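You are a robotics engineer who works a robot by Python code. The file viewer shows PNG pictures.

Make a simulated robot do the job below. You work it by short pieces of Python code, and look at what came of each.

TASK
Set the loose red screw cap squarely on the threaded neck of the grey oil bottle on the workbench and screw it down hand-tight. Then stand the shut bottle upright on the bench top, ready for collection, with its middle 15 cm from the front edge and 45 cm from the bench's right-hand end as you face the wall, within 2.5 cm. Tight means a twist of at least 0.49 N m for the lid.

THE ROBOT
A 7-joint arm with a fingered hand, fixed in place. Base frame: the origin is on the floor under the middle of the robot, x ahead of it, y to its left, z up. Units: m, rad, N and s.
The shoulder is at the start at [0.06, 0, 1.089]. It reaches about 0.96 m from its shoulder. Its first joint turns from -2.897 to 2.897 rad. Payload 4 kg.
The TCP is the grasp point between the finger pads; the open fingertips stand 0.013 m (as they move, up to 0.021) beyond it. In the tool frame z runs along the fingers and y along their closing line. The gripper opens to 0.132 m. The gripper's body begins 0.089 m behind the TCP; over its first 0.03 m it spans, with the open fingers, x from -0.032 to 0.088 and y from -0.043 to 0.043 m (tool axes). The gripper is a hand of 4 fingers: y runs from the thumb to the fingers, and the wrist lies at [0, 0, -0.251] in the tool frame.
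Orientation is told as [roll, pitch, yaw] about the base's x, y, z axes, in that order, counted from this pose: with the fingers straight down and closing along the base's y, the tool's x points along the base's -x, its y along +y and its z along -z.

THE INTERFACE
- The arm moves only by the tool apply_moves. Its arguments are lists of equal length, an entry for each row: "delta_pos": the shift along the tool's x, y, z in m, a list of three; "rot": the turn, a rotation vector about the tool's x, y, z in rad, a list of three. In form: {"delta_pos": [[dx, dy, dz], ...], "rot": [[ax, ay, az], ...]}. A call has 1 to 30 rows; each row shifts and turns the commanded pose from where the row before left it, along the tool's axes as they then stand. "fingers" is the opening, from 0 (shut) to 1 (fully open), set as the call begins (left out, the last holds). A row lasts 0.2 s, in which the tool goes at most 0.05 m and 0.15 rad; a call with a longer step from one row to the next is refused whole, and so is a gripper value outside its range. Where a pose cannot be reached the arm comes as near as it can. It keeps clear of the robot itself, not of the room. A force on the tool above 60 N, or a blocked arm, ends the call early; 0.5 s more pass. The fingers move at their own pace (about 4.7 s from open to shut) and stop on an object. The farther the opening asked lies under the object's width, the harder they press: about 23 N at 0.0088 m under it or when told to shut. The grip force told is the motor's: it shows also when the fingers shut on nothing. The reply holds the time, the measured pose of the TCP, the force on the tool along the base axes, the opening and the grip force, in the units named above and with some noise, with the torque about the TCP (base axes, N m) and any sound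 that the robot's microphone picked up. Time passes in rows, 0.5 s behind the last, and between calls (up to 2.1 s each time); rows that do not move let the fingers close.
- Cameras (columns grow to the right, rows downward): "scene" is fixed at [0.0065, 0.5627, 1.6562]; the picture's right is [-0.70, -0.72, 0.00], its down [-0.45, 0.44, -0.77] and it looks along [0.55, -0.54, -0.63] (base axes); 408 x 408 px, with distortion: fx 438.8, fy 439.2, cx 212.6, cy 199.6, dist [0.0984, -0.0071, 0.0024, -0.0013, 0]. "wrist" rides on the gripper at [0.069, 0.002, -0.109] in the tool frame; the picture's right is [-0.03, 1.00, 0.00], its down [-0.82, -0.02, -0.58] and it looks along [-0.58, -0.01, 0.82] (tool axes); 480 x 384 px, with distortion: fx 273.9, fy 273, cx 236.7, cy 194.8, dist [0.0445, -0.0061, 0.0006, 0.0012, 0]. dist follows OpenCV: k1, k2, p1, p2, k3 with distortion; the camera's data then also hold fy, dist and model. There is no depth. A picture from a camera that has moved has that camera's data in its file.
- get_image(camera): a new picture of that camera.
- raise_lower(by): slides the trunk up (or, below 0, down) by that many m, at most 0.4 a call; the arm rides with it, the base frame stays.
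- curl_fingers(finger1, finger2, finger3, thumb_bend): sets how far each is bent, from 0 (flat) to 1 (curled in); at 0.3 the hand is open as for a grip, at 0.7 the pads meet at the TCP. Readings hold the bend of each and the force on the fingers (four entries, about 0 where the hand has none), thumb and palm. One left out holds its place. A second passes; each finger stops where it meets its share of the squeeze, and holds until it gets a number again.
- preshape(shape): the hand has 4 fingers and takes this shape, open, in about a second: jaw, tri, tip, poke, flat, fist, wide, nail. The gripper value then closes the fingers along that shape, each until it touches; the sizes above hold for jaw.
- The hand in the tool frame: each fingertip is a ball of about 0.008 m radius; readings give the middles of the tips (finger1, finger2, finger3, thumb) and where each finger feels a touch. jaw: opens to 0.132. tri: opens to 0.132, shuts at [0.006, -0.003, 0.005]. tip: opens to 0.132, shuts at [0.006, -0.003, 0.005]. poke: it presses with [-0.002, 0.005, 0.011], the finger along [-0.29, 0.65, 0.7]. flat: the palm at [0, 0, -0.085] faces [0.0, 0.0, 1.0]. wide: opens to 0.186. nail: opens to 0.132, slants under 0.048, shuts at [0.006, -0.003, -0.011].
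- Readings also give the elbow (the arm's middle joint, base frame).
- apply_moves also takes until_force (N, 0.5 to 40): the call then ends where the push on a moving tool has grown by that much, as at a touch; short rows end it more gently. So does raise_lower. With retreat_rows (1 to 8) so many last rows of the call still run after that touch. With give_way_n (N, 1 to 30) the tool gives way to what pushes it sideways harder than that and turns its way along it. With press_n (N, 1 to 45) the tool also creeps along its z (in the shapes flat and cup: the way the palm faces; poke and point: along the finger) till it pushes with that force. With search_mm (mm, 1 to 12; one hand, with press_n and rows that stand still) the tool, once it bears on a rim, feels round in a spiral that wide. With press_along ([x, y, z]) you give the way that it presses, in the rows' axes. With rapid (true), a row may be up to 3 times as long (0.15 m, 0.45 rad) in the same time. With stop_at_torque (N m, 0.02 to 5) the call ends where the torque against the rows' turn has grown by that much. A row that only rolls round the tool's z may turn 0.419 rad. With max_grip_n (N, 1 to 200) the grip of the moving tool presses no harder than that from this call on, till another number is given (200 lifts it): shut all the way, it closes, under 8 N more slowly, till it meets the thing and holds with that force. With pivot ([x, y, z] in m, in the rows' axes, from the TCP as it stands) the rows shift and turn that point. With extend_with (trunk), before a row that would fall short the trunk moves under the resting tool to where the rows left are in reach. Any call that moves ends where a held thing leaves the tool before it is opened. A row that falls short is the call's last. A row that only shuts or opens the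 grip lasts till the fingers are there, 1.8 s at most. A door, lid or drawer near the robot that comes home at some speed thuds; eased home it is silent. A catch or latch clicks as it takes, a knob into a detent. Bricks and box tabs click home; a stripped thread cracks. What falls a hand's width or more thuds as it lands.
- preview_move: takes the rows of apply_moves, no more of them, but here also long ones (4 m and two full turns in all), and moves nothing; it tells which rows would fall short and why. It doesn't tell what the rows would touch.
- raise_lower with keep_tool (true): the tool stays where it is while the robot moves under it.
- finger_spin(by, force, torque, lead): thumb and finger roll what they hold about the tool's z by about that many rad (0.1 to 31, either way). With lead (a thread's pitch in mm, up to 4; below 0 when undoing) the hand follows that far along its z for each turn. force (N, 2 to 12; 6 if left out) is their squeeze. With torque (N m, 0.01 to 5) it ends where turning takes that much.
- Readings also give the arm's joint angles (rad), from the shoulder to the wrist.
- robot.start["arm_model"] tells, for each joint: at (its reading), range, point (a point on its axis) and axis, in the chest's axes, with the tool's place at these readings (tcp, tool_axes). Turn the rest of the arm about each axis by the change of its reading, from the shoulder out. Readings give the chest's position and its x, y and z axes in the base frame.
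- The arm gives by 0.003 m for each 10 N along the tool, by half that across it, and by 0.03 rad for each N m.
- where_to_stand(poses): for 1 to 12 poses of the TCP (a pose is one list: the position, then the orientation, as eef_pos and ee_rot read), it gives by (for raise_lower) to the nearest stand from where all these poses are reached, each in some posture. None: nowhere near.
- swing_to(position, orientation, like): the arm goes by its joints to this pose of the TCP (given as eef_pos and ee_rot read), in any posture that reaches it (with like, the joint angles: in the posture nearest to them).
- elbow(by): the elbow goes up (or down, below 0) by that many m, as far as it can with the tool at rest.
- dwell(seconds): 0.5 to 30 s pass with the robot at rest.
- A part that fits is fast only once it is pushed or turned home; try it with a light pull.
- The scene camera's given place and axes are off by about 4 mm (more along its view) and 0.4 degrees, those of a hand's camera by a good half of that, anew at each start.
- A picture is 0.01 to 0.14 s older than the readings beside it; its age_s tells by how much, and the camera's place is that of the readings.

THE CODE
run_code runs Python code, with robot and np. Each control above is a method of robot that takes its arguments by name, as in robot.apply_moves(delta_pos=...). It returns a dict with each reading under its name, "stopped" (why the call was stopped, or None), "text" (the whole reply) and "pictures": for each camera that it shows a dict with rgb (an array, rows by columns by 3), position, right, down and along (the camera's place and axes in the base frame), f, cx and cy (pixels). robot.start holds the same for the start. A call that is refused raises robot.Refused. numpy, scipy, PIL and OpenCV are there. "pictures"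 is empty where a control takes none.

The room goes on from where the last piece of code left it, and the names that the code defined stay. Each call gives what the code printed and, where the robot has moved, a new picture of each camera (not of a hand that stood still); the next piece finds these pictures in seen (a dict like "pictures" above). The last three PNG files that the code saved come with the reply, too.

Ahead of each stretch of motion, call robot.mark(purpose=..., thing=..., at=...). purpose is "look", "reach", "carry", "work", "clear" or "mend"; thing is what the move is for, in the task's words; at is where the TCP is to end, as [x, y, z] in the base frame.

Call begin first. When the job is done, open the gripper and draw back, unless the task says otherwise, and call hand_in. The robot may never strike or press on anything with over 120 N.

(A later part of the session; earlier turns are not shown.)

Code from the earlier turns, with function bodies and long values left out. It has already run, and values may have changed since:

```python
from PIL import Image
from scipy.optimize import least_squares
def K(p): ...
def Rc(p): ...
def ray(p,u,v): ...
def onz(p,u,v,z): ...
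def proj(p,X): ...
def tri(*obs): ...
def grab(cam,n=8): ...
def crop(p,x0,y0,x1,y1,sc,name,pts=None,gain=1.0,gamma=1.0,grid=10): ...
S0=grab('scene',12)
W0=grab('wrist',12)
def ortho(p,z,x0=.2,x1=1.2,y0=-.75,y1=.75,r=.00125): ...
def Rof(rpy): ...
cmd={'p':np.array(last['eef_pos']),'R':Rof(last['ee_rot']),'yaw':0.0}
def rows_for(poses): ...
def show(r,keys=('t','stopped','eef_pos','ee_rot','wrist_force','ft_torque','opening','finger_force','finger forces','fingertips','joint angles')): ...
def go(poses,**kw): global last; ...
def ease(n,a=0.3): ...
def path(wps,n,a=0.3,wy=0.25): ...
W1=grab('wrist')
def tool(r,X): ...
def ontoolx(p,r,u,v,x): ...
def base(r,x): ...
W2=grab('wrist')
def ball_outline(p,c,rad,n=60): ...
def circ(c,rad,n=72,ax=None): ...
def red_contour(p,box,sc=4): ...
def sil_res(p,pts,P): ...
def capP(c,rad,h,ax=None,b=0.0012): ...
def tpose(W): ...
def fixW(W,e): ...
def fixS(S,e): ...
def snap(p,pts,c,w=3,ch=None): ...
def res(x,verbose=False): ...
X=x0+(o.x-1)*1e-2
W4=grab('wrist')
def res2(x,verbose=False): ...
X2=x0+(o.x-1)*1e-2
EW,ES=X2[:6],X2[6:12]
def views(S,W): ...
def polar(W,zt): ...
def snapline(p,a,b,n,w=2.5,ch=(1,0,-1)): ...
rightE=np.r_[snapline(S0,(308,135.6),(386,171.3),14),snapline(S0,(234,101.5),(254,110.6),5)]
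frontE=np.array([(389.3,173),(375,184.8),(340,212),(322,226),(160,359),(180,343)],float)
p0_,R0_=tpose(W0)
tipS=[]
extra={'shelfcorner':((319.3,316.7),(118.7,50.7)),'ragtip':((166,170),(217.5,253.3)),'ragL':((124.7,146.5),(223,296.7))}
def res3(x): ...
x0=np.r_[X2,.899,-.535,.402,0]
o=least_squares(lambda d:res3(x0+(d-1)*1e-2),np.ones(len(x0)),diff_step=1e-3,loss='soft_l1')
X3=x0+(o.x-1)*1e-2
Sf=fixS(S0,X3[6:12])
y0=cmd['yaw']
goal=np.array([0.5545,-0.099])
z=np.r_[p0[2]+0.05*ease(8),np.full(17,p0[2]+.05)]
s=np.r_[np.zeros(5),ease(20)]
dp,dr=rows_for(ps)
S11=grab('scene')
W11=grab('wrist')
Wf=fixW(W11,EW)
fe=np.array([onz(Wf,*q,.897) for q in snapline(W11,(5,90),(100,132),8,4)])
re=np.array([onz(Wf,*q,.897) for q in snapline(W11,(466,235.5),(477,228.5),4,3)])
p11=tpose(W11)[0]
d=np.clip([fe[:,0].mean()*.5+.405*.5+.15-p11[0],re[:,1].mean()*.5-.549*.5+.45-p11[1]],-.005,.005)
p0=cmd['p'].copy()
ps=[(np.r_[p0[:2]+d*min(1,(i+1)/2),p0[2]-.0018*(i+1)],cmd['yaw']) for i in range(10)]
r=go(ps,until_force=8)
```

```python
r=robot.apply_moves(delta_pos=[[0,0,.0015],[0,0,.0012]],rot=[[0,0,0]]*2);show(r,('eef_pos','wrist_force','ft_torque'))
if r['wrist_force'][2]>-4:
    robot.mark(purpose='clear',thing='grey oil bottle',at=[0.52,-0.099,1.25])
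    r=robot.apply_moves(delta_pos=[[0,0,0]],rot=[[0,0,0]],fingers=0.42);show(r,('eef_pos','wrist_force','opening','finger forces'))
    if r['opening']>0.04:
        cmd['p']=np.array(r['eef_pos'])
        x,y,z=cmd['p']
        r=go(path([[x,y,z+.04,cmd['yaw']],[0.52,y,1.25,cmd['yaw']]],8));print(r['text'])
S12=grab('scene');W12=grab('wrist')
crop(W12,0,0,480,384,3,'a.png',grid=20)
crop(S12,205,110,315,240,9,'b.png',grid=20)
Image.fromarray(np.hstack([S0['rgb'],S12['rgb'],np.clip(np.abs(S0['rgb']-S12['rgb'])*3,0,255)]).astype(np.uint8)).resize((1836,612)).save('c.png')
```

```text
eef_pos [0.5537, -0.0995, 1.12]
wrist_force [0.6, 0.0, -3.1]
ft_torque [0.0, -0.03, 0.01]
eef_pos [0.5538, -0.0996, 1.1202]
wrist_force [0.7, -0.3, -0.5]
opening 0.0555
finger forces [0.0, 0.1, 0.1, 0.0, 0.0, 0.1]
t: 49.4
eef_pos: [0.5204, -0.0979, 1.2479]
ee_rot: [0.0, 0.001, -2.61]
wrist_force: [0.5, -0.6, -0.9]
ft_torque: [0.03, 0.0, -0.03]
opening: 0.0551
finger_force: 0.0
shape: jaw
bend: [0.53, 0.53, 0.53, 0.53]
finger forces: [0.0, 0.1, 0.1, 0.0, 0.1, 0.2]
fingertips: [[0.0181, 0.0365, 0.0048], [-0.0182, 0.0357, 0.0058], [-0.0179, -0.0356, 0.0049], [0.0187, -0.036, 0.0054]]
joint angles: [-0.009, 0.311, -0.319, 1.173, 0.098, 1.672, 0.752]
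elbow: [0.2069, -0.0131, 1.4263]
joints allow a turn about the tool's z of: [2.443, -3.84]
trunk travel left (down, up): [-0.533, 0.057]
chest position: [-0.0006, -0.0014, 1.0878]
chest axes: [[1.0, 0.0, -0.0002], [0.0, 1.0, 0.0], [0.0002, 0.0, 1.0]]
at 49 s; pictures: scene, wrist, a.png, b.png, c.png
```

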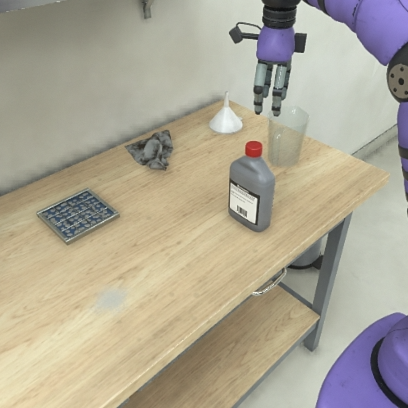

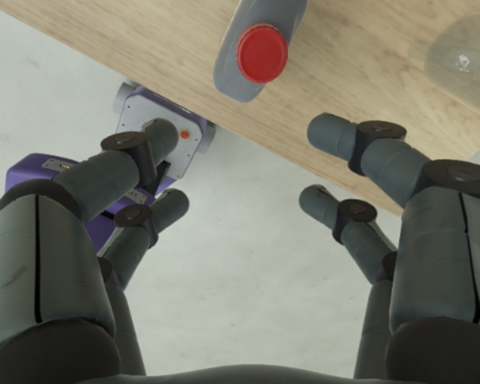

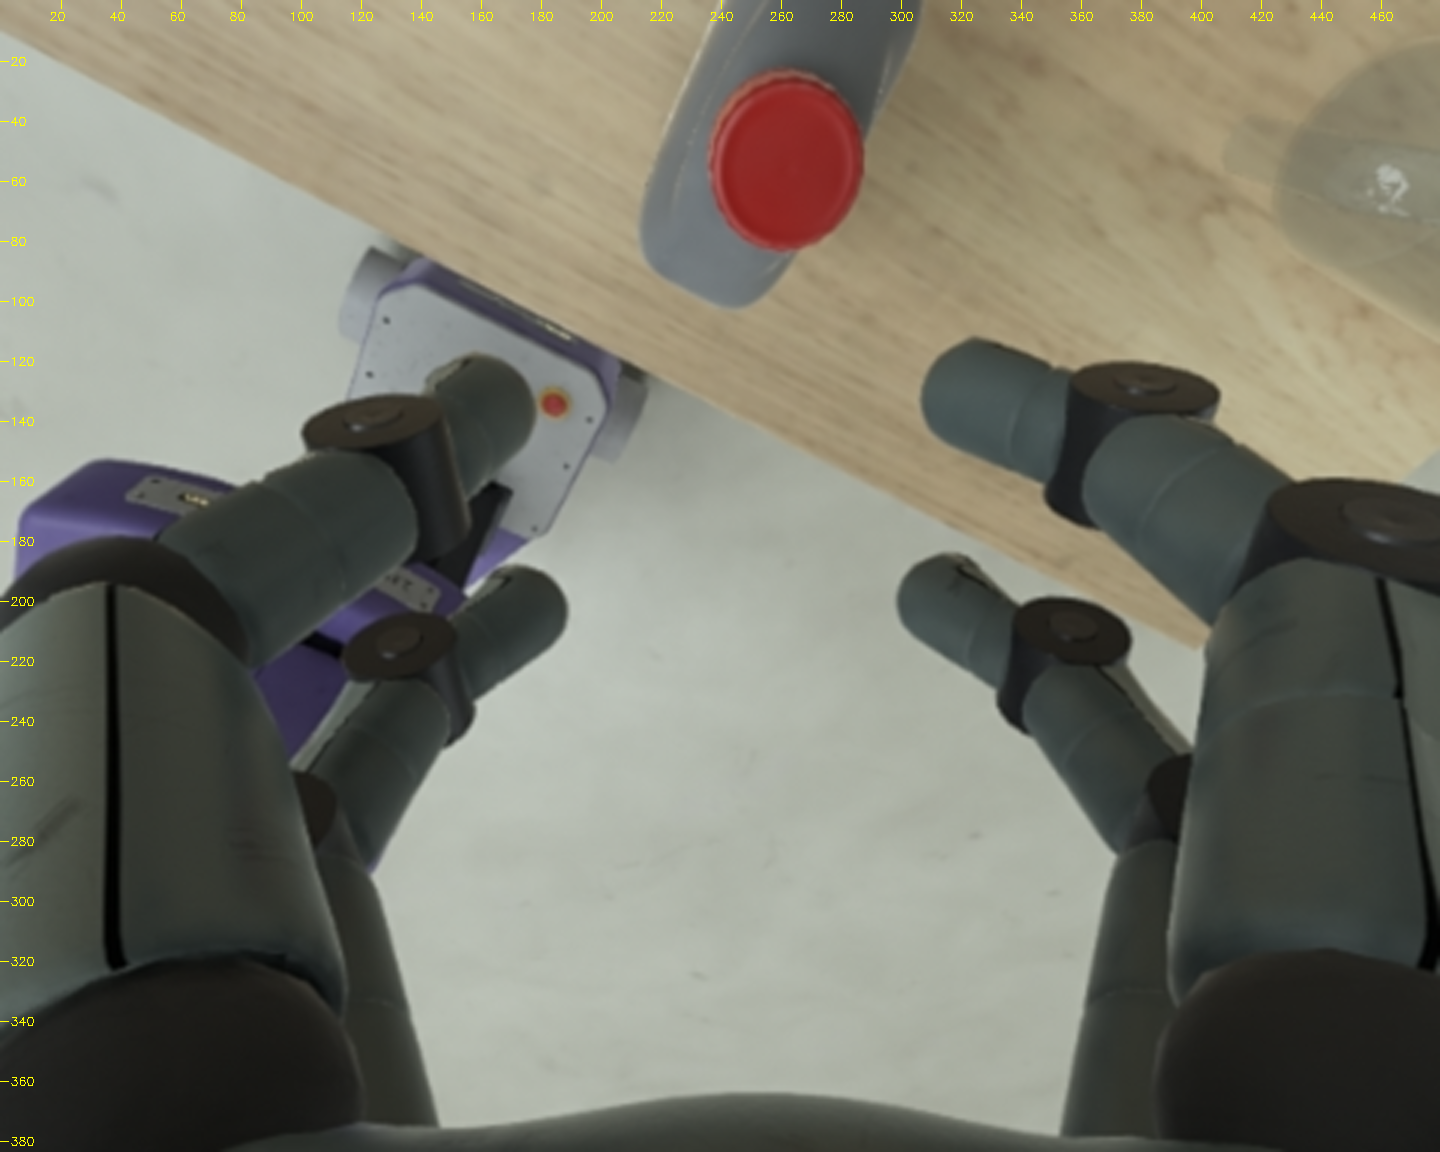

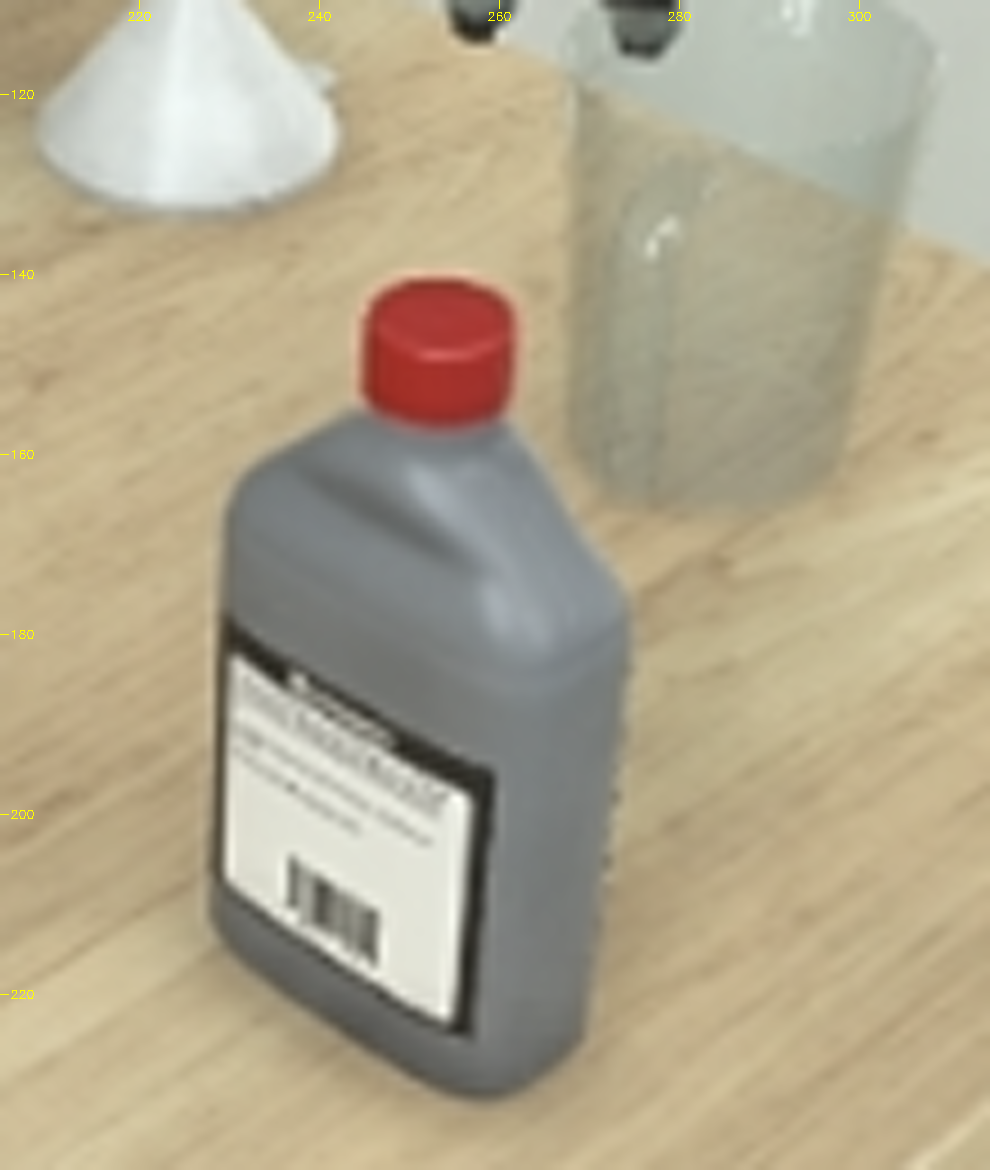

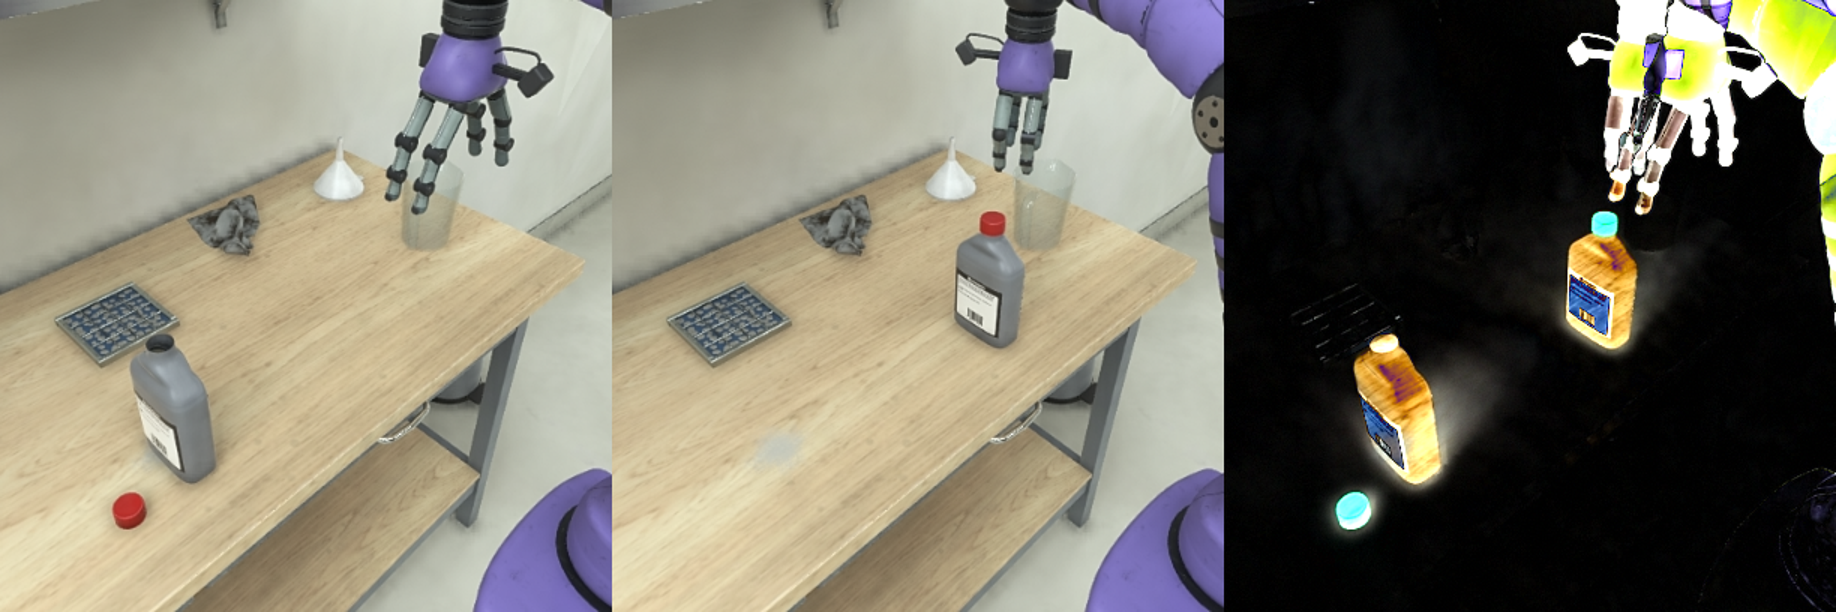

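```python
Sf=fixS(S12,X3[6:12]);Wf=fixW(W12,X3[:6])
c,e=tri((Sf,253.5,144.8),(Wf,261.8,54));k,e2=tri((Sf,389.5,173),(Wf,399.5,216.3))
print(c,e,k,e2,'from front',c[0]-k[0],'from right',c[1]-k[1])
```

```text
[ 0.5567 -0.0986  1.1238] [0.002, 0.002] [ 0.4096 -0.5568  0.8905] [0.0015, 0.0015] from front 0.147152979764693 from right 0.45828860332671273
at 49 s; pictures: none, as the robot has not moved
```

Request:
hand_in()

```text
Handed in.
```

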